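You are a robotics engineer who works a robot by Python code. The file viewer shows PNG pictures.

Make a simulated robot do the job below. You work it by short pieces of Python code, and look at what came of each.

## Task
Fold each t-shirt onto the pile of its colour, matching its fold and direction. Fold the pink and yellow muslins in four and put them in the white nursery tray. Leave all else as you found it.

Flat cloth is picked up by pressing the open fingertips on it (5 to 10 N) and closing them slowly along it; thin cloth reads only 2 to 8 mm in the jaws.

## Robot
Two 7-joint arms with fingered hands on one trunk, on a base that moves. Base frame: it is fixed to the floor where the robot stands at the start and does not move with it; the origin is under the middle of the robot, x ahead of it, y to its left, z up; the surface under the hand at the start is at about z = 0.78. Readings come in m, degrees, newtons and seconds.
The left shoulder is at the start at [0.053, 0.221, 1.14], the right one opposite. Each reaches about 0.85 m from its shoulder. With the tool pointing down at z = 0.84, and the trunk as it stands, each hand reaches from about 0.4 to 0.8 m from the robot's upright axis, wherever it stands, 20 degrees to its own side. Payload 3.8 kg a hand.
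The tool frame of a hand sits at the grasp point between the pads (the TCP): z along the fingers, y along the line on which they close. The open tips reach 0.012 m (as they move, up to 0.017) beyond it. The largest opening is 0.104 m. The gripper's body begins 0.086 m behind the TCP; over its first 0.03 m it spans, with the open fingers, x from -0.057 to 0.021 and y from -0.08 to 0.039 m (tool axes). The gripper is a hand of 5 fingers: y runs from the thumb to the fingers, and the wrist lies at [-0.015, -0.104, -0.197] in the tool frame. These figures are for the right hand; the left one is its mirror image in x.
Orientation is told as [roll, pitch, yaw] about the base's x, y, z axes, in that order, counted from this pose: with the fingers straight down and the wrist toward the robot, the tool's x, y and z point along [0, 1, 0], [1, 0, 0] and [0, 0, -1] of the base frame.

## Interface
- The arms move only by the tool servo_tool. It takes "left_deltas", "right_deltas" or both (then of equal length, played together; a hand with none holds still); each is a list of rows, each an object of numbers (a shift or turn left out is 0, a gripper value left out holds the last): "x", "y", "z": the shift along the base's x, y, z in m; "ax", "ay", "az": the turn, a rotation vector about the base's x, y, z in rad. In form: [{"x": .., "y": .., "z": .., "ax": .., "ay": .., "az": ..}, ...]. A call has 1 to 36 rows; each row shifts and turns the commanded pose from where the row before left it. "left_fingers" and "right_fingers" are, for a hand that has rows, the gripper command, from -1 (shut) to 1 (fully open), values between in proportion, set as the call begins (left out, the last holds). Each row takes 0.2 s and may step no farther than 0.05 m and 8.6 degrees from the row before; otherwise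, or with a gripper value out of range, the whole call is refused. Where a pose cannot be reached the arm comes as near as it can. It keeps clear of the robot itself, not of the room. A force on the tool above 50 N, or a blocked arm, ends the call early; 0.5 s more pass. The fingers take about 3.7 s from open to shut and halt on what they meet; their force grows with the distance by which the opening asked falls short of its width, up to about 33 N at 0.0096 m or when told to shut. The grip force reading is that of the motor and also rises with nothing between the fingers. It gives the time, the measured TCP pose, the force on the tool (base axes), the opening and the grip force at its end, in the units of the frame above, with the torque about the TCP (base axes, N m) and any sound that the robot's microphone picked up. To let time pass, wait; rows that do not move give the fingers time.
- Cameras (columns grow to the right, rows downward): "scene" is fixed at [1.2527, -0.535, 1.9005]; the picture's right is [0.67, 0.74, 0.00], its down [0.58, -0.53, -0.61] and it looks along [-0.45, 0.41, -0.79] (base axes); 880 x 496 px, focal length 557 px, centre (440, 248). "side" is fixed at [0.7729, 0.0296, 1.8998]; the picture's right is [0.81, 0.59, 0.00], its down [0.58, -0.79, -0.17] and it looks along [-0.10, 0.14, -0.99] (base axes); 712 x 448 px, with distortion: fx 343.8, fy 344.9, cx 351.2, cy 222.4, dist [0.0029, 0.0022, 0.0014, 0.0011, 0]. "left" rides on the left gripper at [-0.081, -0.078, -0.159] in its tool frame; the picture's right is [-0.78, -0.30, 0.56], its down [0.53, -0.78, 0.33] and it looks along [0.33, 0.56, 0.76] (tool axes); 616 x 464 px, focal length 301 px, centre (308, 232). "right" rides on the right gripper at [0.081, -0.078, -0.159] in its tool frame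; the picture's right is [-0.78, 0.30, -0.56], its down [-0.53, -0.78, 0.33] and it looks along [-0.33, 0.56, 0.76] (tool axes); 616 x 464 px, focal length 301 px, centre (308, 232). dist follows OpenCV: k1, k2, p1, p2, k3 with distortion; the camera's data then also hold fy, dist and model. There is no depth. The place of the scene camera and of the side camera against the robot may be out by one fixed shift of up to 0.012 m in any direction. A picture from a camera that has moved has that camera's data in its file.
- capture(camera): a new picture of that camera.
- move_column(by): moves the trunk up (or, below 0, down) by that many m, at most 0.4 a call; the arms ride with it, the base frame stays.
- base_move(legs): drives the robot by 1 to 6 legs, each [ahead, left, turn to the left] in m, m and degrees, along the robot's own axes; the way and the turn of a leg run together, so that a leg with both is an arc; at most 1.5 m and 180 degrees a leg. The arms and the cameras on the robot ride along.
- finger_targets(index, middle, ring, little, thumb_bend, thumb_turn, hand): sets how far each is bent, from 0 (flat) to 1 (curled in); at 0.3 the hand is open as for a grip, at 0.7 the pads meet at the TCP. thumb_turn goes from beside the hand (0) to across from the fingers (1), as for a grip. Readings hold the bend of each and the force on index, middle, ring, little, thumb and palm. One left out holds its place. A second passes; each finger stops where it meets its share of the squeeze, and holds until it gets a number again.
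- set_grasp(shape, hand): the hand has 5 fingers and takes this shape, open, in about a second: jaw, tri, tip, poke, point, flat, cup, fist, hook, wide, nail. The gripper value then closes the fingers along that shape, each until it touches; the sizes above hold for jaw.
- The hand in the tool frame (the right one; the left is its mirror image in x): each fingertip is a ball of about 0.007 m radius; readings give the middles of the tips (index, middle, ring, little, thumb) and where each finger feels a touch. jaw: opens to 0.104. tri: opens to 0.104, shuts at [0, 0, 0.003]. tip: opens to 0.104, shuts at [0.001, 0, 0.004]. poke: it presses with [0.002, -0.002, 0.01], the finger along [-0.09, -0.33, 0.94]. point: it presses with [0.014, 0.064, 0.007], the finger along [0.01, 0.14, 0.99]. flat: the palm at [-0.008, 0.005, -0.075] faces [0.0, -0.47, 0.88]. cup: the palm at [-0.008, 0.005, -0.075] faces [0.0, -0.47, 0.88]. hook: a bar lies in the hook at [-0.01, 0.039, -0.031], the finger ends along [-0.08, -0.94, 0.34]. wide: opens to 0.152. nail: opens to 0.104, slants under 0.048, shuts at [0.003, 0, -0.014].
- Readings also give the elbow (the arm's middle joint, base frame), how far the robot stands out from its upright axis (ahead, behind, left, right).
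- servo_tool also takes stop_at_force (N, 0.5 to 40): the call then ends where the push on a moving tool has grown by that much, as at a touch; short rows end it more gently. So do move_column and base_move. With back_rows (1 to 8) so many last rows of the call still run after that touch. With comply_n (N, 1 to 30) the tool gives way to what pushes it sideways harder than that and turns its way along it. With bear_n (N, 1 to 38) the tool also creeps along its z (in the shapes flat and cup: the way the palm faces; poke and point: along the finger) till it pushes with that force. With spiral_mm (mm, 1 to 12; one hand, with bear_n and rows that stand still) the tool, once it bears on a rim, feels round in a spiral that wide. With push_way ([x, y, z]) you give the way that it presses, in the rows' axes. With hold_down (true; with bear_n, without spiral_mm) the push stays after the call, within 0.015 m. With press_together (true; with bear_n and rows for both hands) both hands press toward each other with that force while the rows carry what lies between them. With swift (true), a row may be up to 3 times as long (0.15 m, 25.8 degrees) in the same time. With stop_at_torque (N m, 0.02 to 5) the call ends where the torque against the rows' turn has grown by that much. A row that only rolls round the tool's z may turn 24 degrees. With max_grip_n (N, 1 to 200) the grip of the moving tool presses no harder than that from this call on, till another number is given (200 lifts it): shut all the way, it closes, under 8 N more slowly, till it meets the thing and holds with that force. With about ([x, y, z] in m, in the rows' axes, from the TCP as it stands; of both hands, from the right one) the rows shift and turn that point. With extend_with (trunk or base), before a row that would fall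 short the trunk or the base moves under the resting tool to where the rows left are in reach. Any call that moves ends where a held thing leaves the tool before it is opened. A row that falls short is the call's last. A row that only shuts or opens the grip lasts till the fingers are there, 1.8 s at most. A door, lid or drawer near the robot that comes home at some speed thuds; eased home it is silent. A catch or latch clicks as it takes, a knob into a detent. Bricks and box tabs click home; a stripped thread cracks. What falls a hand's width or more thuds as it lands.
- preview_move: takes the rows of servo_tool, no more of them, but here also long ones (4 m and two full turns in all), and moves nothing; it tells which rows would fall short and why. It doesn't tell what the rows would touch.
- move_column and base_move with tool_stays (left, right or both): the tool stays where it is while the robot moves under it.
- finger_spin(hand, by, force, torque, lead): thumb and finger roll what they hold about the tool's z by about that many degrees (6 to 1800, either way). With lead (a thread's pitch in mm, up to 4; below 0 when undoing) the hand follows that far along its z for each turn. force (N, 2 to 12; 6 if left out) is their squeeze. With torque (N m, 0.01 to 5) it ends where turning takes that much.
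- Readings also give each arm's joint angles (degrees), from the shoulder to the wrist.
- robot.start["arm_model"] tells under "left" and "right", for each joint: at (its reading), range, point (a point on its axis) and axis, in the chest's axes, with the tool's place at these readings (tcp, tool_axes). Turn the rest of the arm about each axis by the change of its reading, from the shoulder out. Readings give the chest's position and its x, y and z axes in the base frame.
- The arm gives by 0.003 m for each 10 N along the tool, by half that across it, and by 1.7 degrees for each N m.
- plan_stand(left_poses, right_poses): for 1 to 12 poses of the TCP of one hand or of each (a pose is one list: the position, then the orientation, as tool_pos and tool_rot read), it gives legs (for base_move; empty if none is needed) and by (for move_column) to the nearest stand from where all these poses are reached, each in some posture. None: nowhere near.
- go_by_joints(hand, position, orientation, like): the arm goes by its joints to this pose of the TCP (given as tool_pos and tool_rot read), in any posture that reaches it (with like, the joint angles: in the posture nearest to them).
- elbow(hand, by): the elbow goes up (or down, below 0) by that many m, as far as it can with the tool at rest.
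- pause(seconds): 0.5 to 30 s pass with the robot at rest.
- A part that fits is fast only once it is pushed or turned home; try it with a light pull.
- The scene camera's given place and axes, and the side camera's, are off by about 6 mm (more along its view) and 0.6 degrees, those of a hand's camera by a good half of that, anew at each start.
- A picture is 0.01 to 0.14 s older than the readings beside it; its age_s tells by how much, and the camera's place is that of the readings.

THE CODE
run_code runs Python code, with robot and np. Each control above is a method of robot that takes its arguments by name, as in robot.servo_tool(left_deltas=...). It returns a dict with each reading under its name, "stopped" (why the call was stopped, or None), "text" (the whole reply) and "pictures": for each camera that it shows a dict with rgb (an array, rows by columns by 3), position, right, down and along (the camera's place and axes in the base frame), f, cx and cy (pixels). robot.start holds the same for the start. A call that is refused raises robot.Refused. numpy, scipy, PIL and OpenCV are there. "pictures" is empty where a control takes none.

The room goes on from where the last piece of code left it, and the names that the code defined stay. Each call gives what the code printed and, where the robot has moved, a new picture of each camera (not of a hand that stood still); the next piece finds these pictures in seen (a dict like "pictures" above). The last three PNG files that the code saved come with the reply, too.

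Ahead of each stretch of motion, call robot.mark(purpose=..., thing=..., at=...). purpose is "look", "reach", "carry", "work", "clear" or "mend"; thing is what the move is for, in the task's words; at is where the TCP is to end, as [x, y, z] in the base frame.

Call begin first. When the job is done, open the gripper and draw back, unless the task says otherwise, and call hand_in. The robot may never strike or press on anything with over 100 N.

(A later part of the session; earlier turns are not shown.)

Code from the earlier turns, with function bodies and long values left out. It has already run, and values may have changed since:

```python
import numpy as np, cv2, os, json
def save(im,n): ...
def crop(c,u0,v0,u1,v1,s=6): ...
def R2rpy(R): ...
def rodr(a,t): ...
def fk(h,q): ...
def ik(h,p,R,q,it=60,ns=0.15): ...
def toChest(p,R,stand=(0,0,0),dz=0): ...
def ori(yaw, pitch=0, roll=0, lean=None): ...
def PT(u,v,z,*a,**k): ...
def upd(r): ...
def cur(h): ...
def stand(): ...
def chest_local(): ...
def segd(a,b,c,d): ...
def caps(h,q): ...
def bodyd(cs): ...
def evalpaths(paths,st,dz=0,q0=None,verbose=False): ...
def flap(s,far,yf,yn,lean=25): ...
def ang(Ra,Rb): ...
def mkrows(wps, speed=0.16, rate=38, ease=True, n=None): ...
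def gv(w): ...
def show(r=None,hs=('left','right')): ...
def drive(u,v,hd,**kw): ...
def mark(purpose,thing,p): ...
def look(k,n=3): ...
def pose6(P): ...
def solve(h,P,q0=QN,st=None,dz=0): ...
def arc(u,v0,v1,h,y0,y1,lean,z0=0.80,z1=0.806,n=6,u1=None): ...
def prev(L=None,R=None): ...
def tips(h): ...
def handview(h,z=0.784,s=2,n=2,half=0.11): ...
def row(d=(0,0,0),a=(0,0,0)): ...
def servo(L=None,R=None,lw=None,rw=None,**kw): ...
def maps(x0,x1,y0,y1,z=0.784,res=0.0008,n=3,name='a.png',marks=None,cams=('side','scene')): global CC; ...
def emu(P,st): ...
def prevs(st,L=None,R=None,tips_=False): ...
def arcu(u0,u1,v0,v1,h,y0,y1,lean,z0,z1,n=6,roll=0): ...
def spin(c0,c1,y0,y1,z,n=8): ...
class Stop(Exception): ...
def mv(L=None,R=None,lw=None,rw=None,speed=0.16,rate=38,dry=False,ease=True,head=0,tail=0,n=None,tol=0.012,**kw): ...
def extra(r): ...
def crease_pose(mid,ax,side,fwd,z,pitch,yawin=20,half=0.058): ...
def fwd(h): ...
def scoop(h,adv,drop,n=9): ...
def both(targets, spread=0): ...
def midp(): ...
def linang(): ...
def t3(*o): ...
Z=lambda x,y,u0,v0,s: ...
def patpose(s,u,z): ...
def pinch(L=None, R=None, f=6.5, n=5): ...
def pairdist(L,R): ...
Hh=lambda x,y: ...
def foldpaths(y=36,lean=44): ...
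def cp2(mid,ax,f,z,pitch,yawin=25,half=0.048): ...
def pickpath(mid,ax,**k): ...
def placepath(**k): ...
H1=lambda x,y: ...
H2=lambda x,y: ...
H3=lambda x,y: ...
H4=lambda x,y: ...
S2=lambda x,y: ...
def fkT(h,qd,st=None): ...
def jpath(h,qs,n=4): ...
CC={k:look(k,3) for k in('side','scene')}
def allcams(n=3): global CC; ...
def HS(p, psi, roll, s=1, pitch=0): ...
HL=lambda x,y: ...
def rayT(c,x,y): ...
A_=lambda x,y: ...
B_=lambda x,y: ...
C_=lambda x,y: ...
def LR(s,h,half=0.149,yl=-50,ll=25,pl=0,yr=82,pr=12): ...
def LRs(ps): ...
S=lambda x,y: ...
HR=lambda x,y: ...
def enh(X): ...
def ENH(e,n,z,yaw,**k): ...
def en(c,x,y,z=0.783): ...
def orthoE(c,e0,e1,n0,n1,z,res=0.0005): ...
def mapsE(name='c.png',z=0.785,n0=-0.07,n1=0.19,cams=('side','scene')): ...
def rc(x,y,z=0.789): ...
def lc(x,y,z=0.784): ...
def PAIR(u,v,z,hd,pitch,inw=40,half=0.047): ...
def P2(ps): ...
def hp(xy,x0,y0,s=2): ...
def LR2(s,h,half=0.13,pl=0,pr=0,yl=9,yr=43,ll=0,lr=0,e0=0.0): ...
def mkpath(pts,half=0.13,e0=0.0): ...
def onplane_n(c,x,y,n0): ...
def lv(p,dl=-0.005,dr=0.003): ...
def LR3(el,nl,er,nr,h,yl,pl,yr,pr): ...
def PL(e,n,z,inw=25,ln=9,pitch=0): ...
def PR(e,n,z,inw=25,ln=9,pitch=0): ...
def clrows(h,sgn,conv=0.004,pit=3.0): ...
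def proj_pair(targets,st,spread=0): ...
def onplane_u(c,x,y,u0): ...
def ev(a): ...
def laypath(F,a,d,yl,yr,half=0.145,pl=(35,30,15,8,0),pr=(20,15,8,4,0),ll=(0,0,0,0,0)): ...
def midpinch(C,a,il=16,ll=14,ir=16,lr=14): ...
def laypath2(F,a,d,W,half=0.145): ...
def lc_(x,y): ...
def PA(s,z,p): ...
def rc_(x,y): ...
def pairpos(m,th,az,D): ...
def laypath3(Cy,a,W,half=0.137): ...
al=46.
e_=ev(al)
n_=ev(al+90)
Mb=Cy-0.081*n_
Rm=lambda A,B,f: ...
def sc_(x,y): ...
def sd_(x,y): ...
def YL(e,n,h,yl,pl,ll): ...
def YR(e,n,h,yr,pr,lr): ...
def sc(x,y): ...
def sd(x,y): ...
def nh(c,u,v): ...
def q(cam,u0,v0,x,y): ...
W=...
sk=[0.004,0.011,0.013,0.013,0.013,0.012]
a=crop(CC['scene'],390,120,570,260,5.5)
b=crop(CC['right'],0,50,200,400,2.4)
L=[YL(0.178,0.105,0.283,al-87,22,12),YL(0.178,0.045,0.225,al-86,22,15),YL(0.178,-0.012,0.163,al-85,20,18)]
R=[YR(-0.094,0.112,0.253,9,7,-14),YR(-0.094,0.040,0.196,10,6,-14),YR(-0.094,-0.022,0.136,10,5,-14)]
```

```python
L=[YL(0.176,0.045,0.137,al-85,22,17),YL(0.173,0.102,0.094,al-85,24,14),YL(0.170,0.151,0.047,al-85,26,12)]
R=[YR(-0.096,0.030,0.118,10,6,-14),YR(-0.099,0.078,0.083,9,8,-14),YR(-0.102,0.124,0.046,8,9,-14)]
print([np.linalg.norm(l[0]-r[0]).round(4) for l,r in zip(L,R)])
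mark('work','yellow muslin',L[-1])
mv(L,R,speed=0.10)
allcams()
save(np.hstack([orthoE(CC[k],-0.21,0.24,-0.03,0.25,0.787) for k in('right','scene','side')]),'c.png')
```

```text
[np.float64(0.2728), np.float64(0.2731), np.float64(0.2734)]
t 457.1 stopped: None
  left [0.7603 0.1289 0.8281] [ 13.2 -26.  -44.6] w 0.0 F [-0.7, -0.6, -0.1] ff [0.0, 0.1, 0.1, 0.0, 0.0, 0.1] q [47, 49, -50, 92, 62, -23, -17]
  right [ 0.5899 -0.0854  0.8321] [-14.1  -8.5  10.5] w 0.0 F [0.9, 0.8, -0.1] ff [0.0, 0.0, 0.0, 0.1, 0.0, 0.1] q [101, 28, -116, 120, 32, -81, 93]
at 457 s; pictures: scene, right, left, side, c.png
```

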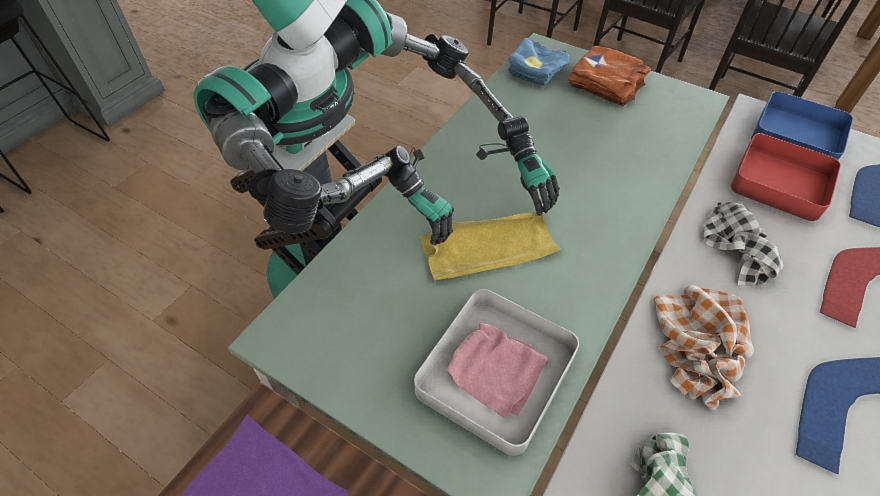

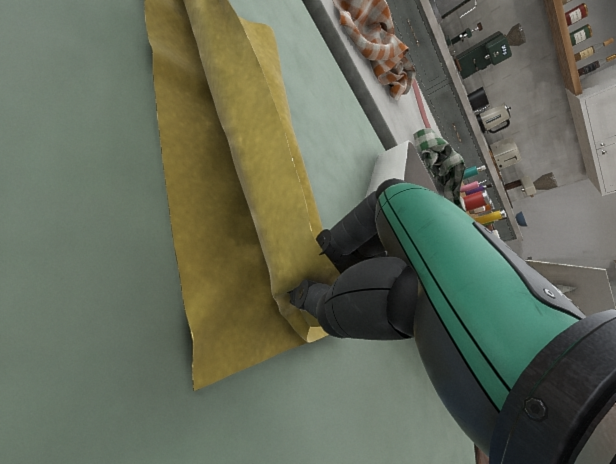

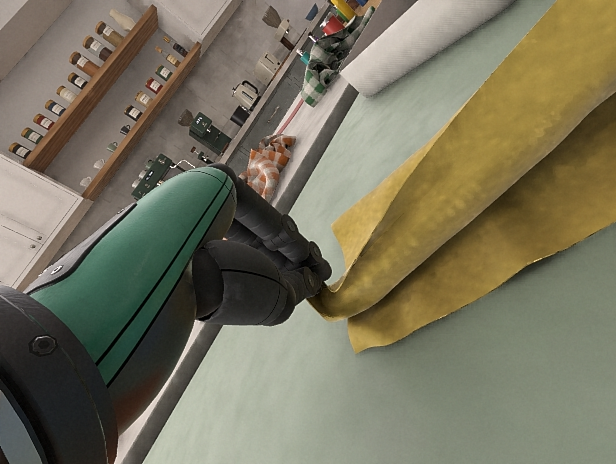

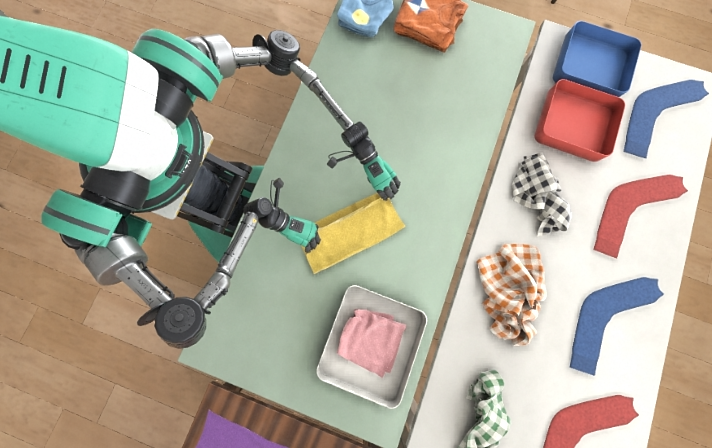

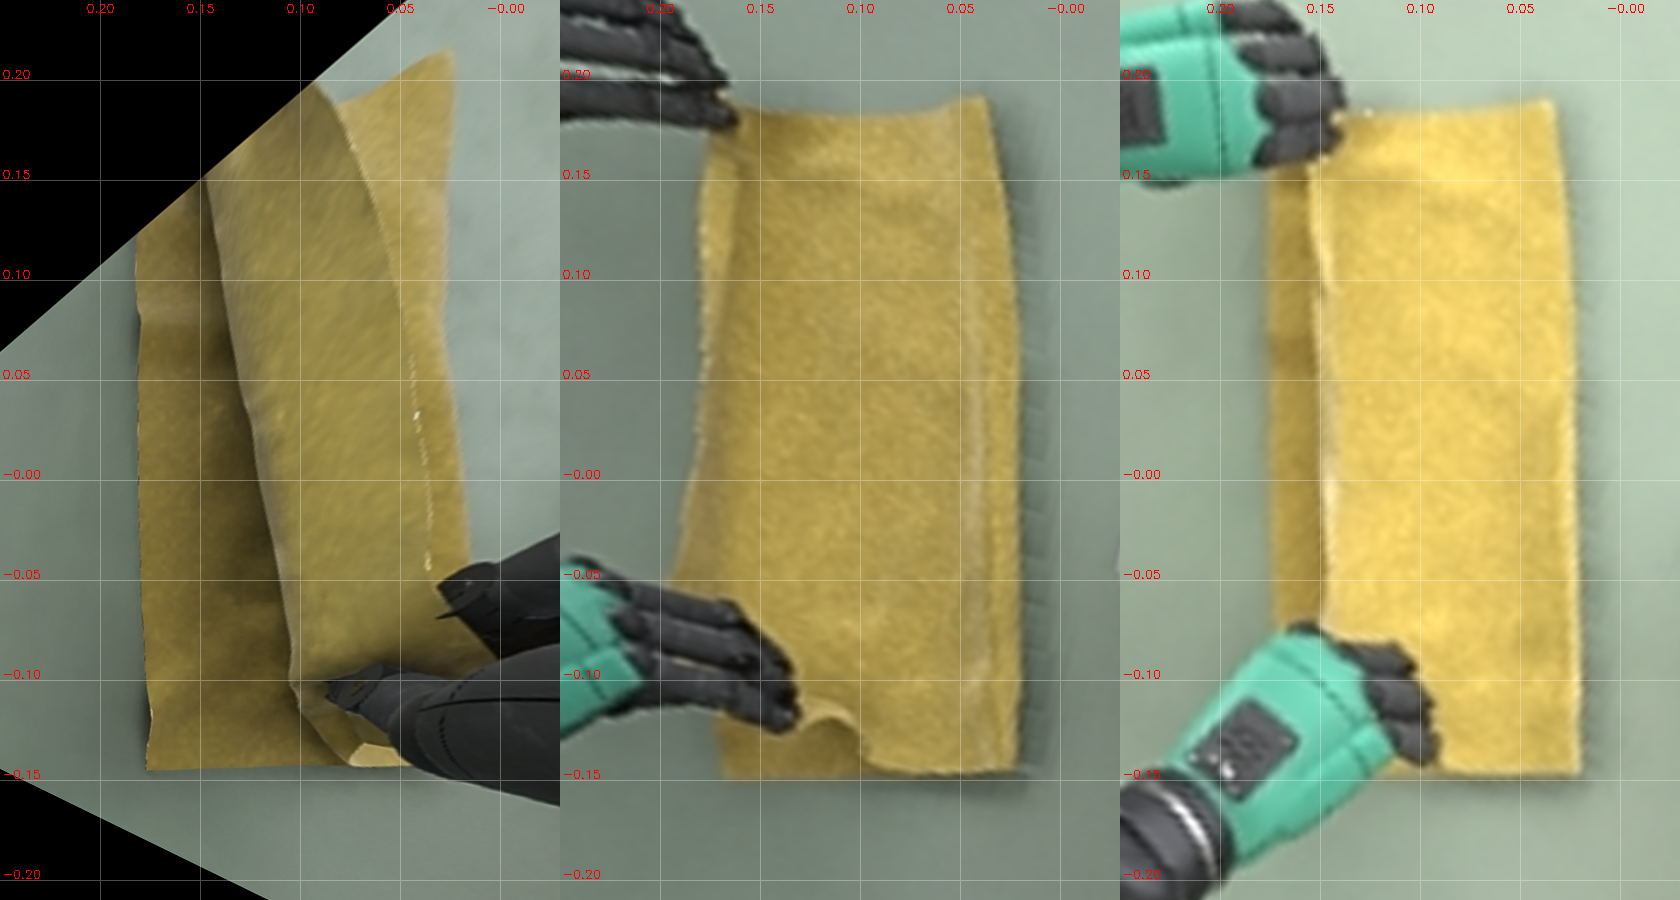

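```python
L=[YL(0.170,0.124,0.048,al-85,30,12)]
R=[YR(-0.102,0.111,0.046,8,9,-14)]
print([np.linalg.norm(l[0]-r[0]).round(4) for l,r in zip(L,R)])
mark('work','yellow muslin',L[-1])
mv(L,R,speed=0.06)
allcams()
save(np.hstack([orthoE(CC[k],-0.21,0.24,-0.03,0.25,0.787) for k in('scene','side')]),'c.png')
```

```text
[np.float64(0.2723)]
t 458.3 stopped: None
  left [0.7796 0.1101 0.8281] [ 13.9 -30.5 -46.3] w 0.0 F [-0.9, -0.2, -0.4] ff [0.0, 0.0, 0.0, 0.0, 0.0, 0.0] q [49, 46, -52, 86, 70, -18, -26]
  right [ 0.5999 -0.0947  0.8315] [-14.   -8.5  10.5] w 0.0 F [0.6, 0.8, -0.1] ff [0.0, 0.0, 0.1, 0.1, 0.1, 0.0] q [102, 30, -116, 120, 32, -79, 92]
at 458 s; pictures: scene, right, left, side, c.png
```

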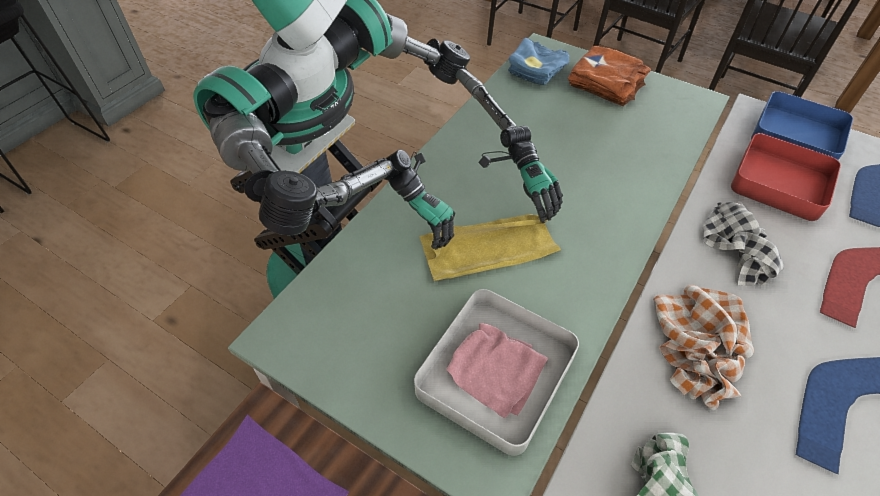

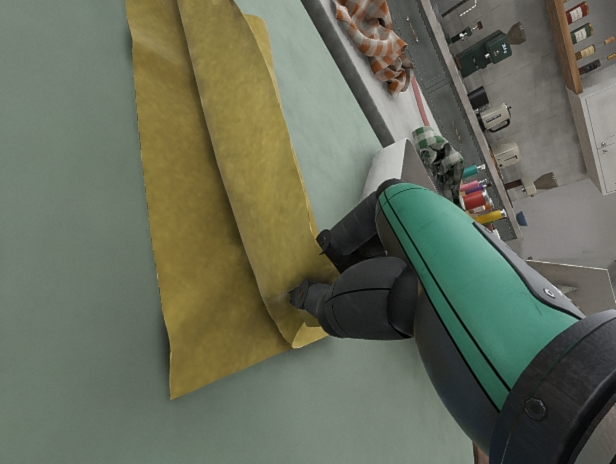

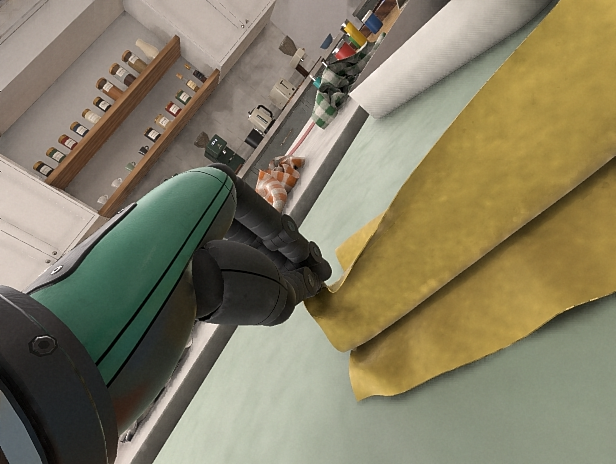

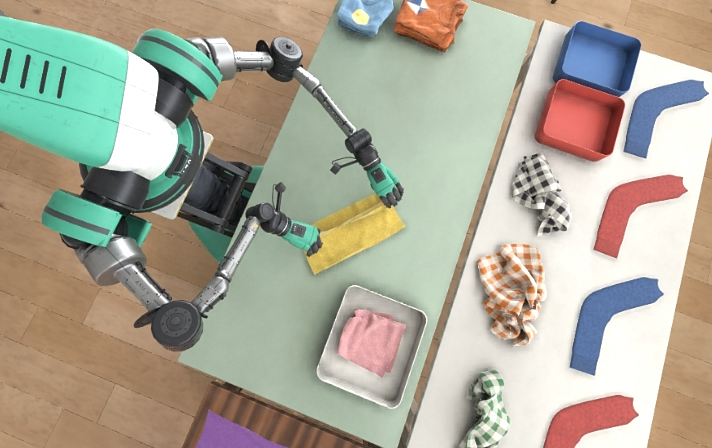

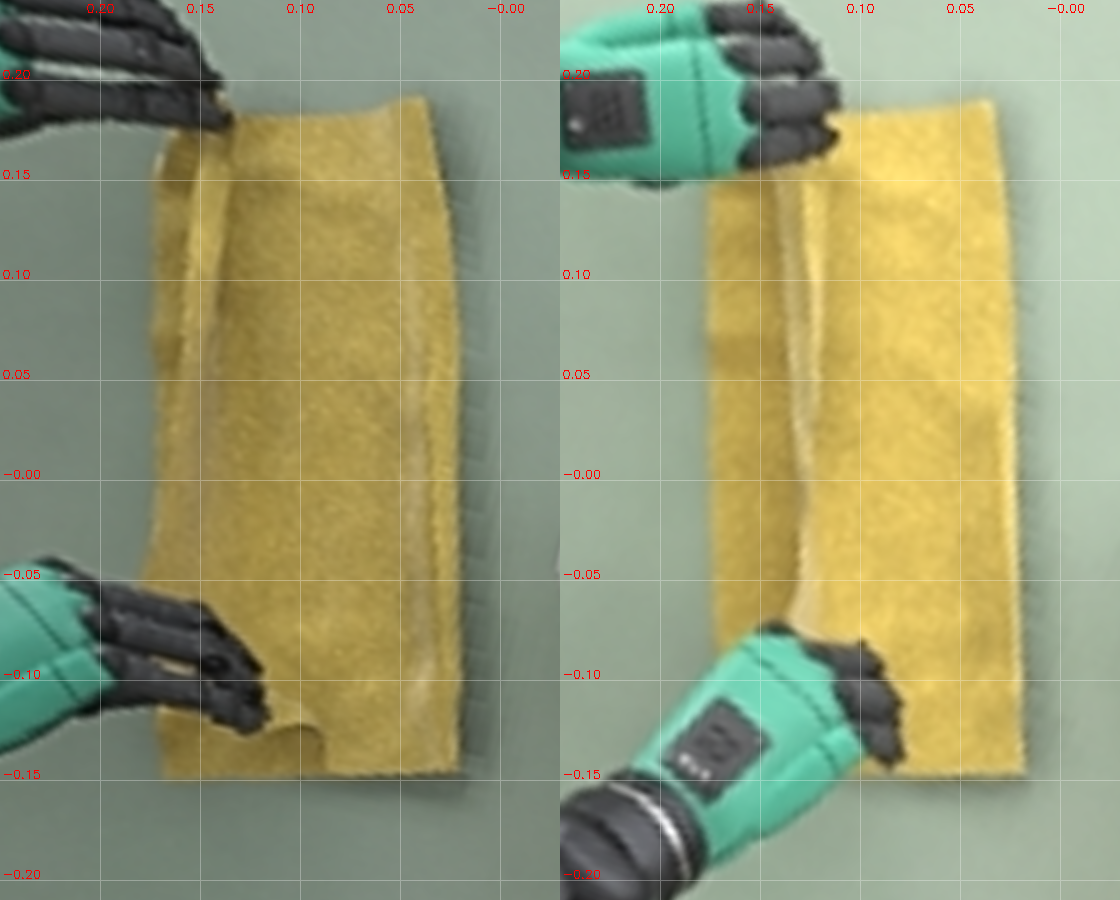

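```python
L=[YL(0.173,0.085,0.085,al-85,26,13),YL(0.174,0.040,0.118,al-85,24,14),YL(0.173,0.070,0.088,al-85,26,13),YL(0.171,0.106,0.050,al-85,30,12)]
R=[YR(-0.099,0.080,0.078,9,8,-14),YR(-0.098,0.044,0.108,9,7,-14),YR(-0.099,0.070,0.083,9,8,-14),YR(-0.101,0.104,0.048,8,9,-14)]
print([np.linalg.norm(l[0]-r[0]).round(4) for l,r in zip(L,R)])
mark('mend','yellow muslin',L[-1])
mv(L,R,speed=0.085)
allcams()
save(np.hstack([orthoE(CC[k],-0.21,0.24,-0.03,0.25,0.787) for k in('scene','side')]),'c.png')
```

```text
[np.float64(0.2721), np.float64(0.2721), np.float64(0.272), np.float64(0.272)]
t 461.6 stopped: None
  left [0.7927 0.0993 0.8309] [ 14.2 -30.6 -46. ] w 0.0 F [-0.7, -0.6, -0.6] ff [0.1, 0.0, 0.1, 0.0, 0.0, 0.0] q [51, 42, -53, 83, 67, -18, -24]
  right [ 0.6053 -0.0984  0.834 ] [-14.3  -8.9   9.9] w 0.0 F [0.8, 1.1, 0.1] ff [0.0, 0.0, 0.0, 0.0, 0.1, 0.0] q [102, 30, -116, 119, 32, -79, 92]
at 462 s; pictures: scene, right, left, side, c.png
```

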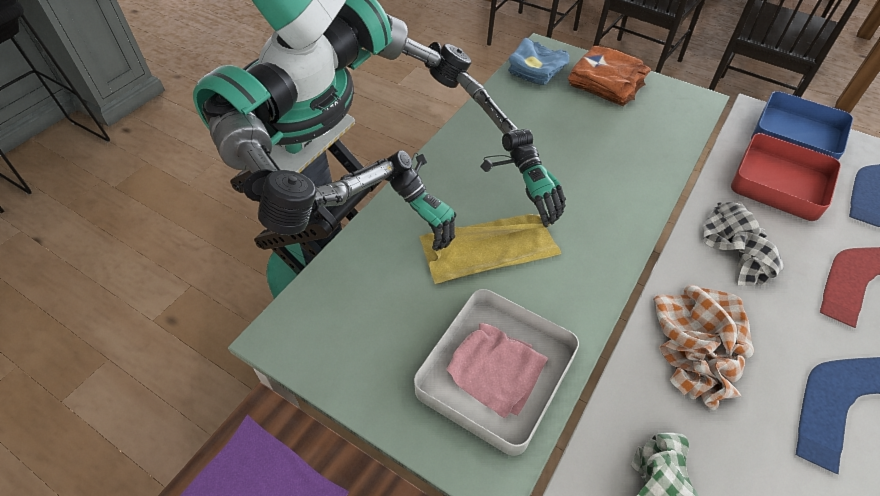

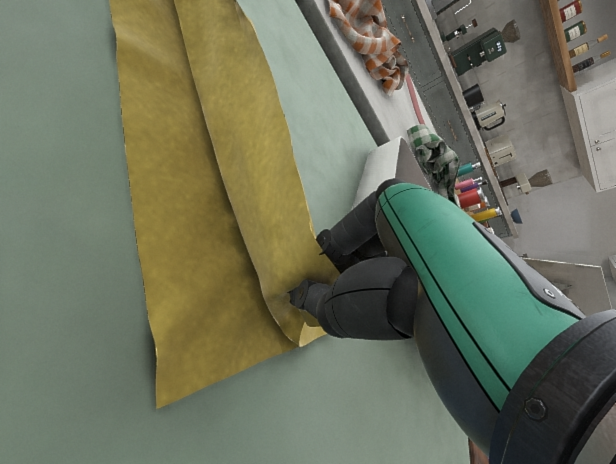

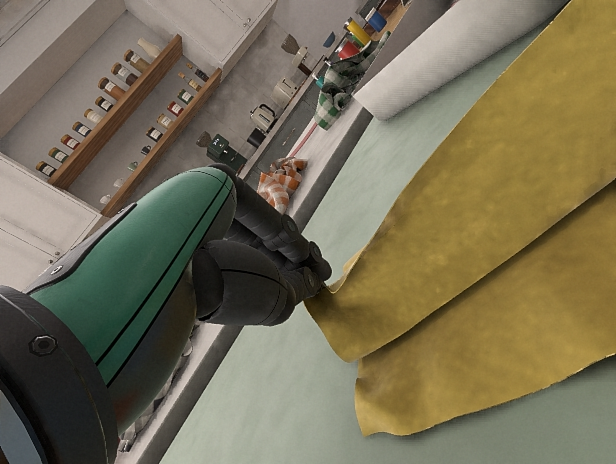

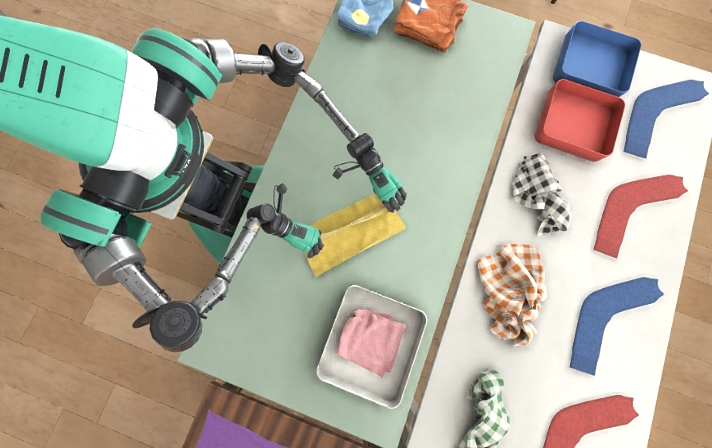

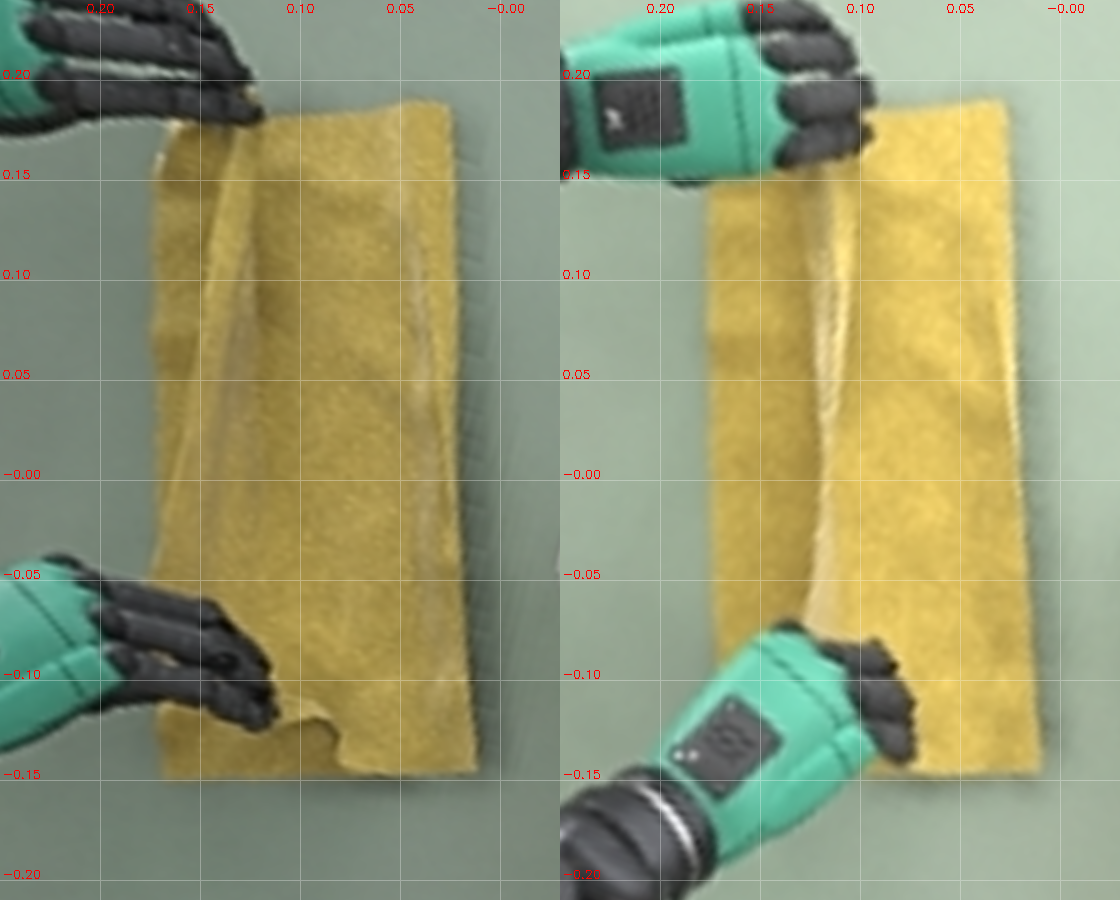

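```python
L=[YL(0.170,0.125,0.030,al-85,32,12),YL(0.170,0.138,0.021,al-85,33,12)]
R=[YR(-0.101,0.121,0.030,8,13,-15),YR(-0.101,0.134,0.021,8,17,-16)]
mark('work','yellow muslin',L[-1])
mv(L,R,speed=0.06)
mark('clear','yellow muslin',L[-1])
servo([row(n_*0.002)]*4,[row(n_*0.002)]*4,lw=0.030,rw=0.030)
allcams()
save(np.hstack([orthoE(CC[k],-0.21,0.24,-0.03,0.25,0.787) for k in('scene','side')]),'c.png')
```

```text
t 463.1 stopped: None
  left [0.769  0.1194 0.8028] [ 14.  -32.9 -46.8] w 0.0 F [-1.0, -0.2, -0.5] ff [0.1, 0.1, 0.0, 0.0, 0.0, 0.0] q [47, 48, -56, 85, 88, -10, -42]
  right [ 0.5836 -0.0777  0.8073] [-16.5 -16.1  13.1] w 0.0 F [0.7, 0.6, 0.0] ff [0.1, 0.0, 0.1, 0.1, 0.0, 0.1] q [96, 24, -120, 120, 18, -86, 99]
t 464.4 stopped: None
  left [0.7636 0.1256 0.8031] [ 14.1 -32.9 -46.9] w 0.0325 F [-0.2, 0.2, 2.5] ff [0.1, 0.1, 0.1, 0.0, 0.1, 0.0] q [46, 49, -56, 86, 89, -10, -43]
  right [ 0.5771 -0.0719  0.8074] [-16.5 -16.1  13.1] w 0.0308 F [-0.1, 0.0, -0.2] ff [0.1, 0.1, 0.0, 0.1, 0.1, 0.1] q [97, 23, -121, 121, 18, -87, 100]
at 464 s; pictures: scene, right, left, side, c.png
```

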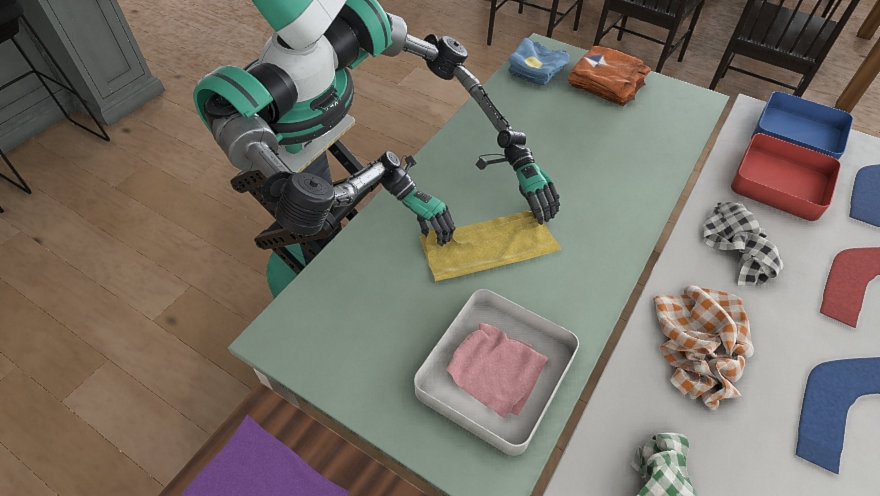

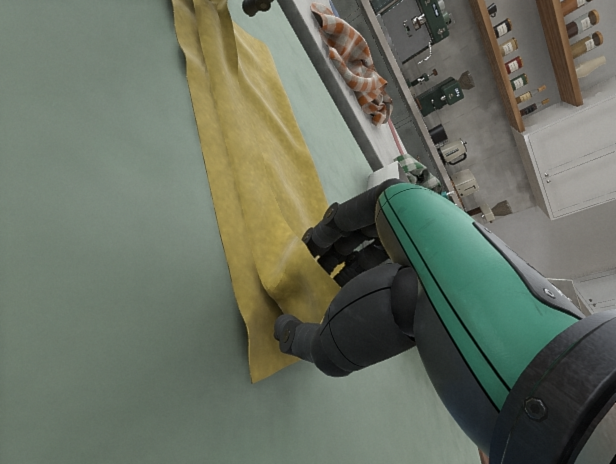

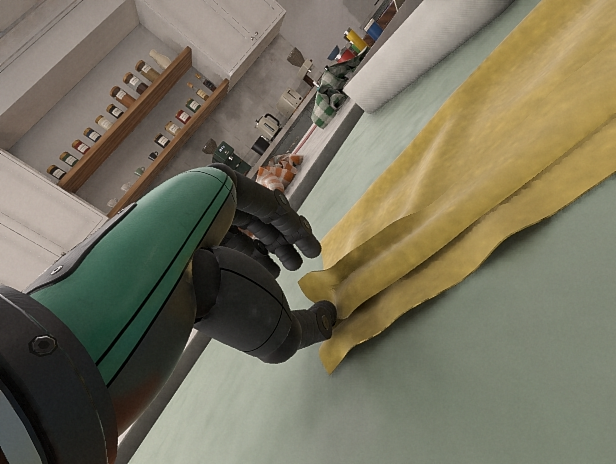

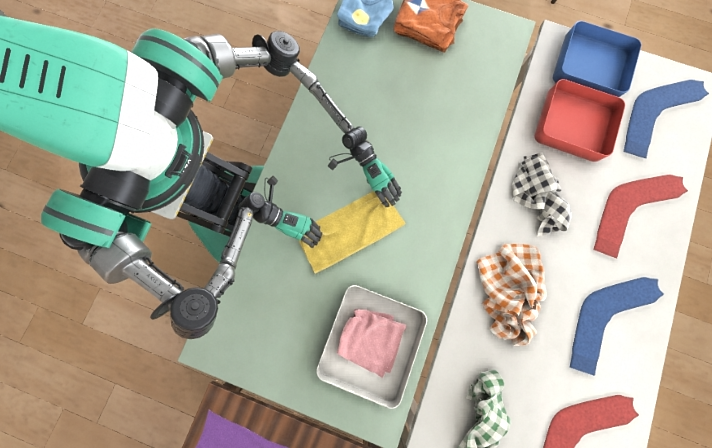

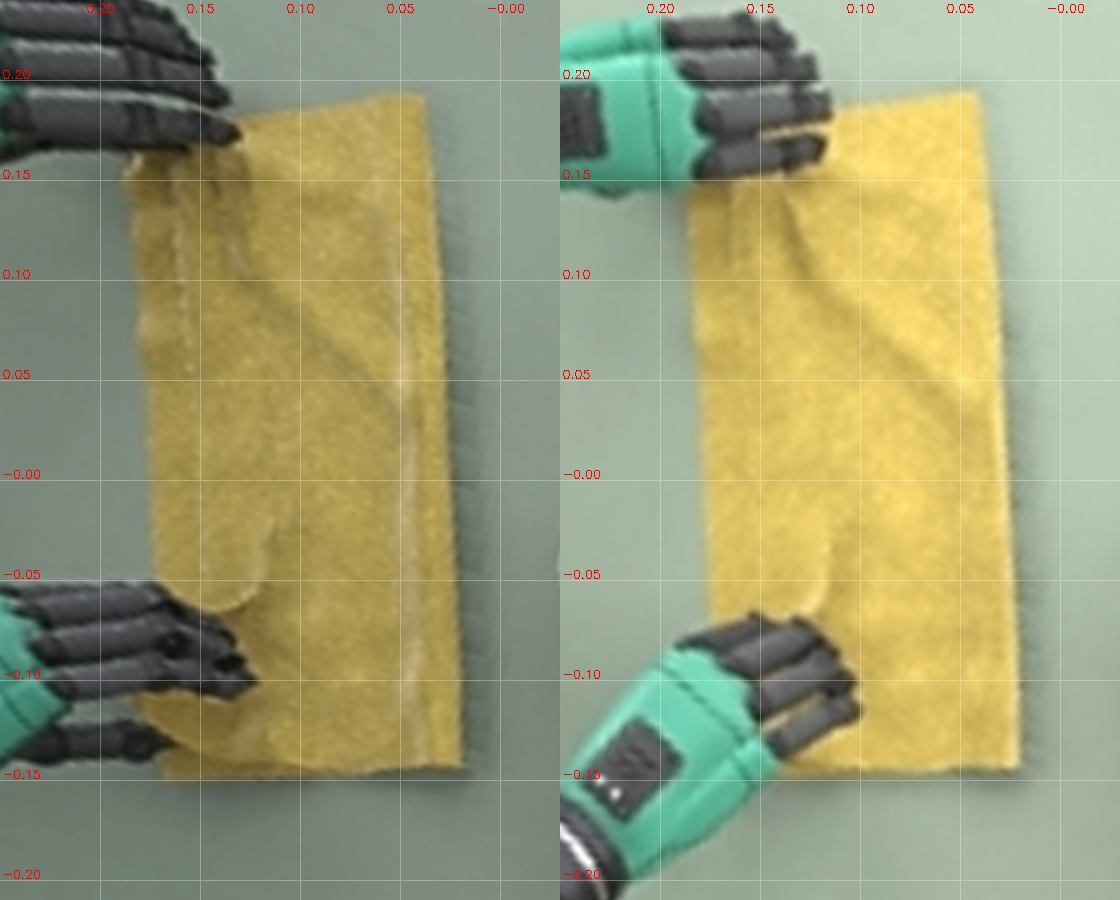

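```python
save(crop(CC['left'],260,120,616,400,4),'a.png')
save(crop(CC['right'],150,0,400,400,3),'b.png')
save(np.hstack([crop(CC['scene'],410,195,575,290,8)]),'c.png')
for h in('left','right'): print(h,[enh(t).tolist() for t in tips(h)])
```

```text
left [[0.165, 0.124, 0.029], [0.182, 0.126, 0.033], [0.196, 0.129, 0.041], [0.208, 0.136, 0.054], [0.172, 0.163, 0.009]]
right [[-0.079, 0.135, 0.027], [-0.09, 0.122, 0.031], [-0.1, 0.109, 0.04], [-0.108, 0.102, 0.056], [-0.121, 0.154, 0.017]]
at 464 s; pictures: a.png, b.png, c.png
```

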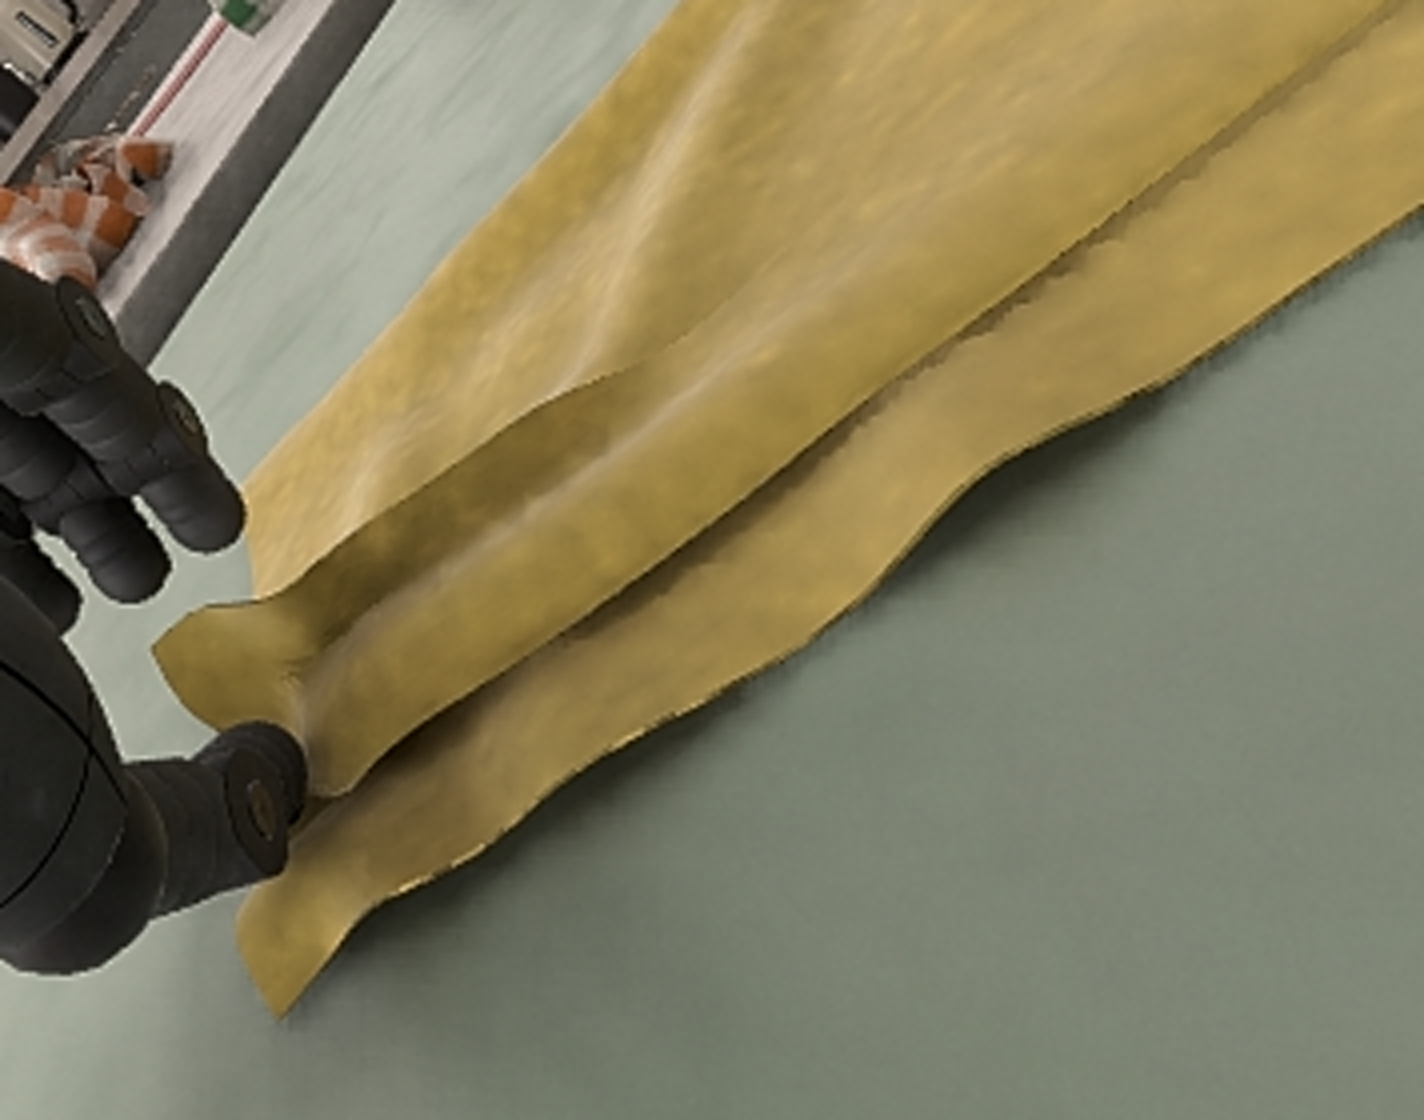

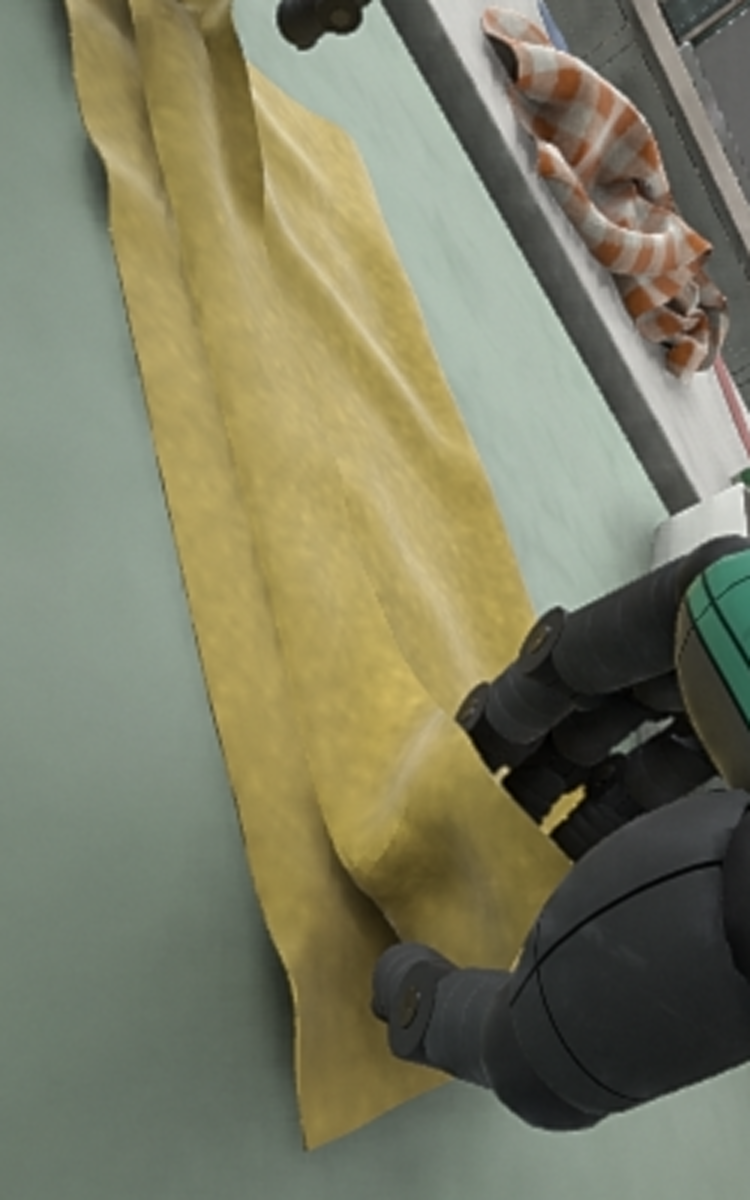

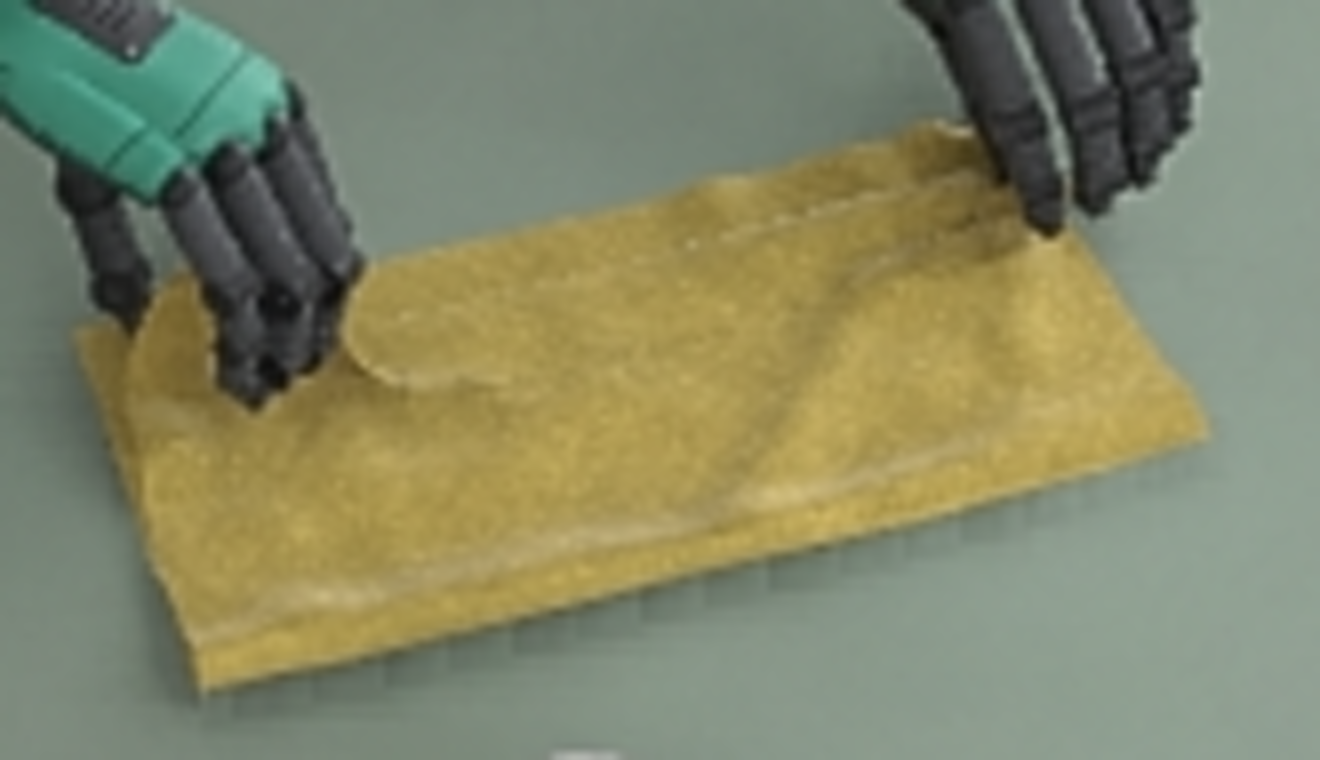

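```python
for uv in [(298,282.5),(327.5,269.5),(400,220),(432.5,204)]:
    p,d=nh(CC['left'],*uv);print(uv,[(p+d*(h-p[2])/d[2]).round(3).tolist() for h in(0.012,0.02,0.03)])
def bytip(h,pose,e,n,hh,i=0):
    p,R=cur(h);o=R.T@(tips(h)[i]-p);X=Mb+e*e_+n*n_+[0,0,hh];return (X-pose[1]@o,pose[1])
def tipsat(h,pose):
    p,R=cur(h);return [enh(pose[0]+pose[1]@(R.T@(t-p))).tolist() for t in tips(h)]
L=[bytip('left',YL(0,0,0,al-85,pt,ll),0.163,n,hh) for n,hh,pt,ll in[(0.119,0.027,20,9),(0.119,0.021,8,5),(0.15,0.021,5,5),(0.183,0.022,5,5),(0.200,0.05,5,5)]]
R=[bytip('right',YR(0,0,0,8,pt,lr),-0.079,n,hh) for n,hh,pt,lr in[(0.134,0.028,11,-12),(0.136,0.027,5,-8),(0.165,0.027,3,-8),(0.198,0.028,3,-8),(0.212,0.056,3,-8)]]
for l in L: print('L',tipsat('left',l))
for r in R: print('R',tipsat('right',r))
print(mv(L,R,speed=0.07,dry=True))
```

```text
(298, 282.5) [[0.208, 0.107, 0.012], [0.193, 0.125, 0.02], [0.175, 0.148, 0.03]]
(327.5, 269.5) [[0.17, 0.123, 0.012], [0.159, 0.14, 0.02], [0.146, 0.161, 0.03]]
(400, 220) [[0.107, 0.135, 0.012], [0.102, 0.15, 0.02], [0.096, 0.17, 0.03]]
(432.5, 204) [[0.087, 0.144, 0.012], [0.084, 0.158, 0.02], [0.081, 0.177, 0.03]]
L [[0.163, 0.119, 0.027], [0.18, 0.12, 0.029], [0.195, 0.123, 0.037], [0.207, 0.127, 0.05], [0.167, 0.161, 0.015]]
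L [[0.163, 0.119, 0.021], [0.18, 0.12, 0.022], [0.195, 0.122, 0.029], [0.209, 0.124, 0.042], [0.165, 0.163, 0.017]]
L [[0.163, 0.15, 0.021], [0.18, 0.151, 0.022], [0.196, 0.153, 0.029], [0.209, 0.154, 0.042], [0.165, 0.194, 0.02]]
L [[0.163, 0.183, 0.022], [0.18, 0.184, 0.023], [0.196, 0.186, 0.03], [0.209, 0.187, 0.043], [0.165, 0.227, 0.021]]
L [[0.163, 0.2, 0.05], [0.18, 0.201, 0.051], [0.196, 0.203, 0.058], [0.209, 0.204, 0.071], [0.165, 0.244, 0.049]]
R [[-0.079, 0.134, 0.028], [-0.09, 0.121, 0.031], [-0.101, 0.108, 0.039], [-0.108, 0.099, 0.054], [-0.12, 0.156, 0.022]]
R [[-0.079, 0.136, 0.027], [-0.09, 0.123, 0.029], [-0.101, 0.109, 0.036], [-0.107, 0.099, 0.05], [-0.12, 0.159, 0.025]]
R [[-0.079, 0.165, 0.027], [-0.09, 0.152, 0.029], [-0.101, 0.138, 0.036], [-0.107, 0.127, 0.05], [-0.12, 0.188, 0.026]]
R [[-0.079, 0.198, 0.028], [-0.09, 0.185, 0.03], [-0.101, 0.171, 0.037], [-0.107, 0.16, 0.051], [-0.12, 0.221, 0.027]]
R [[-0.079, 0.212, 0.056], [-0.09, 0.199, 0.058], [-0.101, 0.185, 0.065], [-0.107, 0.174, 0.079], [-0.12, 0.235, 0.055]]
rows 12 every row is in reach
True
at 464 s; pictures: scene, side
```

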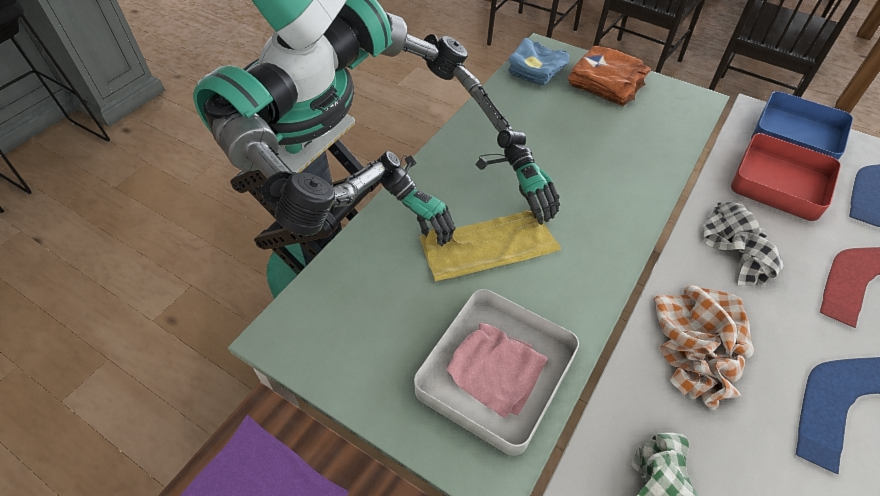

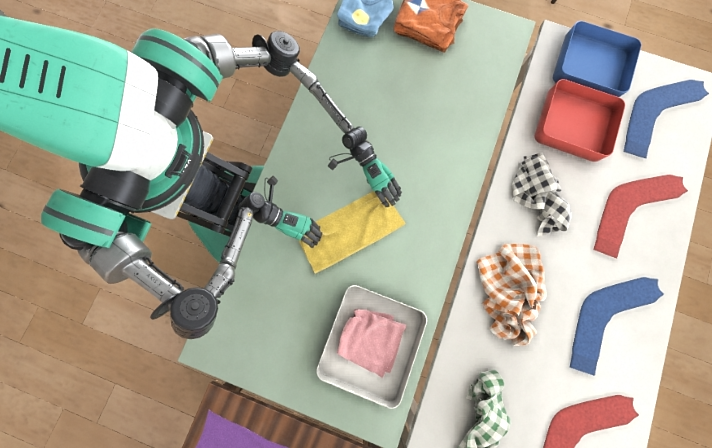

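```python
L=[bytip('left',YL(0,0,0,al-85,pt,ll),0.161,n,hh) for n,hh,pt,ll in[(0.117,0.026,19,9),(0.116,0.018,5,5),(0.15,0.019,2,5),(0.186,0.020,2,5),(0.203,0.05,2,5)]]
R=[bytip('right',YR(0,0,0,8,pt,lr),-0.079,n,hh) for n,hh,pt,lr in[(0.134,0.028,11,-12),(0.136,0.026,5,-8),(0.165,0.026,3,-8),(0.200,0.027,3,-8),(0.214,0.056,3,-8)]]
mark('work','yellow muslin',L[-1])
mv(L,R,speed=0.055,rate=30)
allcams()
save(np.hstack([orthoE(CC[k],-0.21,0.24,-0.03,0.25,0.787) for k in('scene','side')]),'c.png')
```

```text
t 468.2 stopped: None
  left [0.7021 0.1761 0.8336] [  4.9  -2.4 -39.1] w 0.0314 F [-0.3, 0.2, -0.1] ff [0.0, 0.0, 0.0, 0.0, 0.0, 0.0] q [56, 55, -54, 96, 67, -52, -7]
  right [ 0.5205 -0.0163  0.8412] [-8.2 -3.3  8.4] w 0.0311 F [0.1, 0.0, 0.0] ff [0.1, 0.1, 0.1, 0.0, 0.0, 0.0] q [97, 19, -108, 122, 39, -90, 100]
at 468 s; pictures: scene, right, left, side, c.png
```

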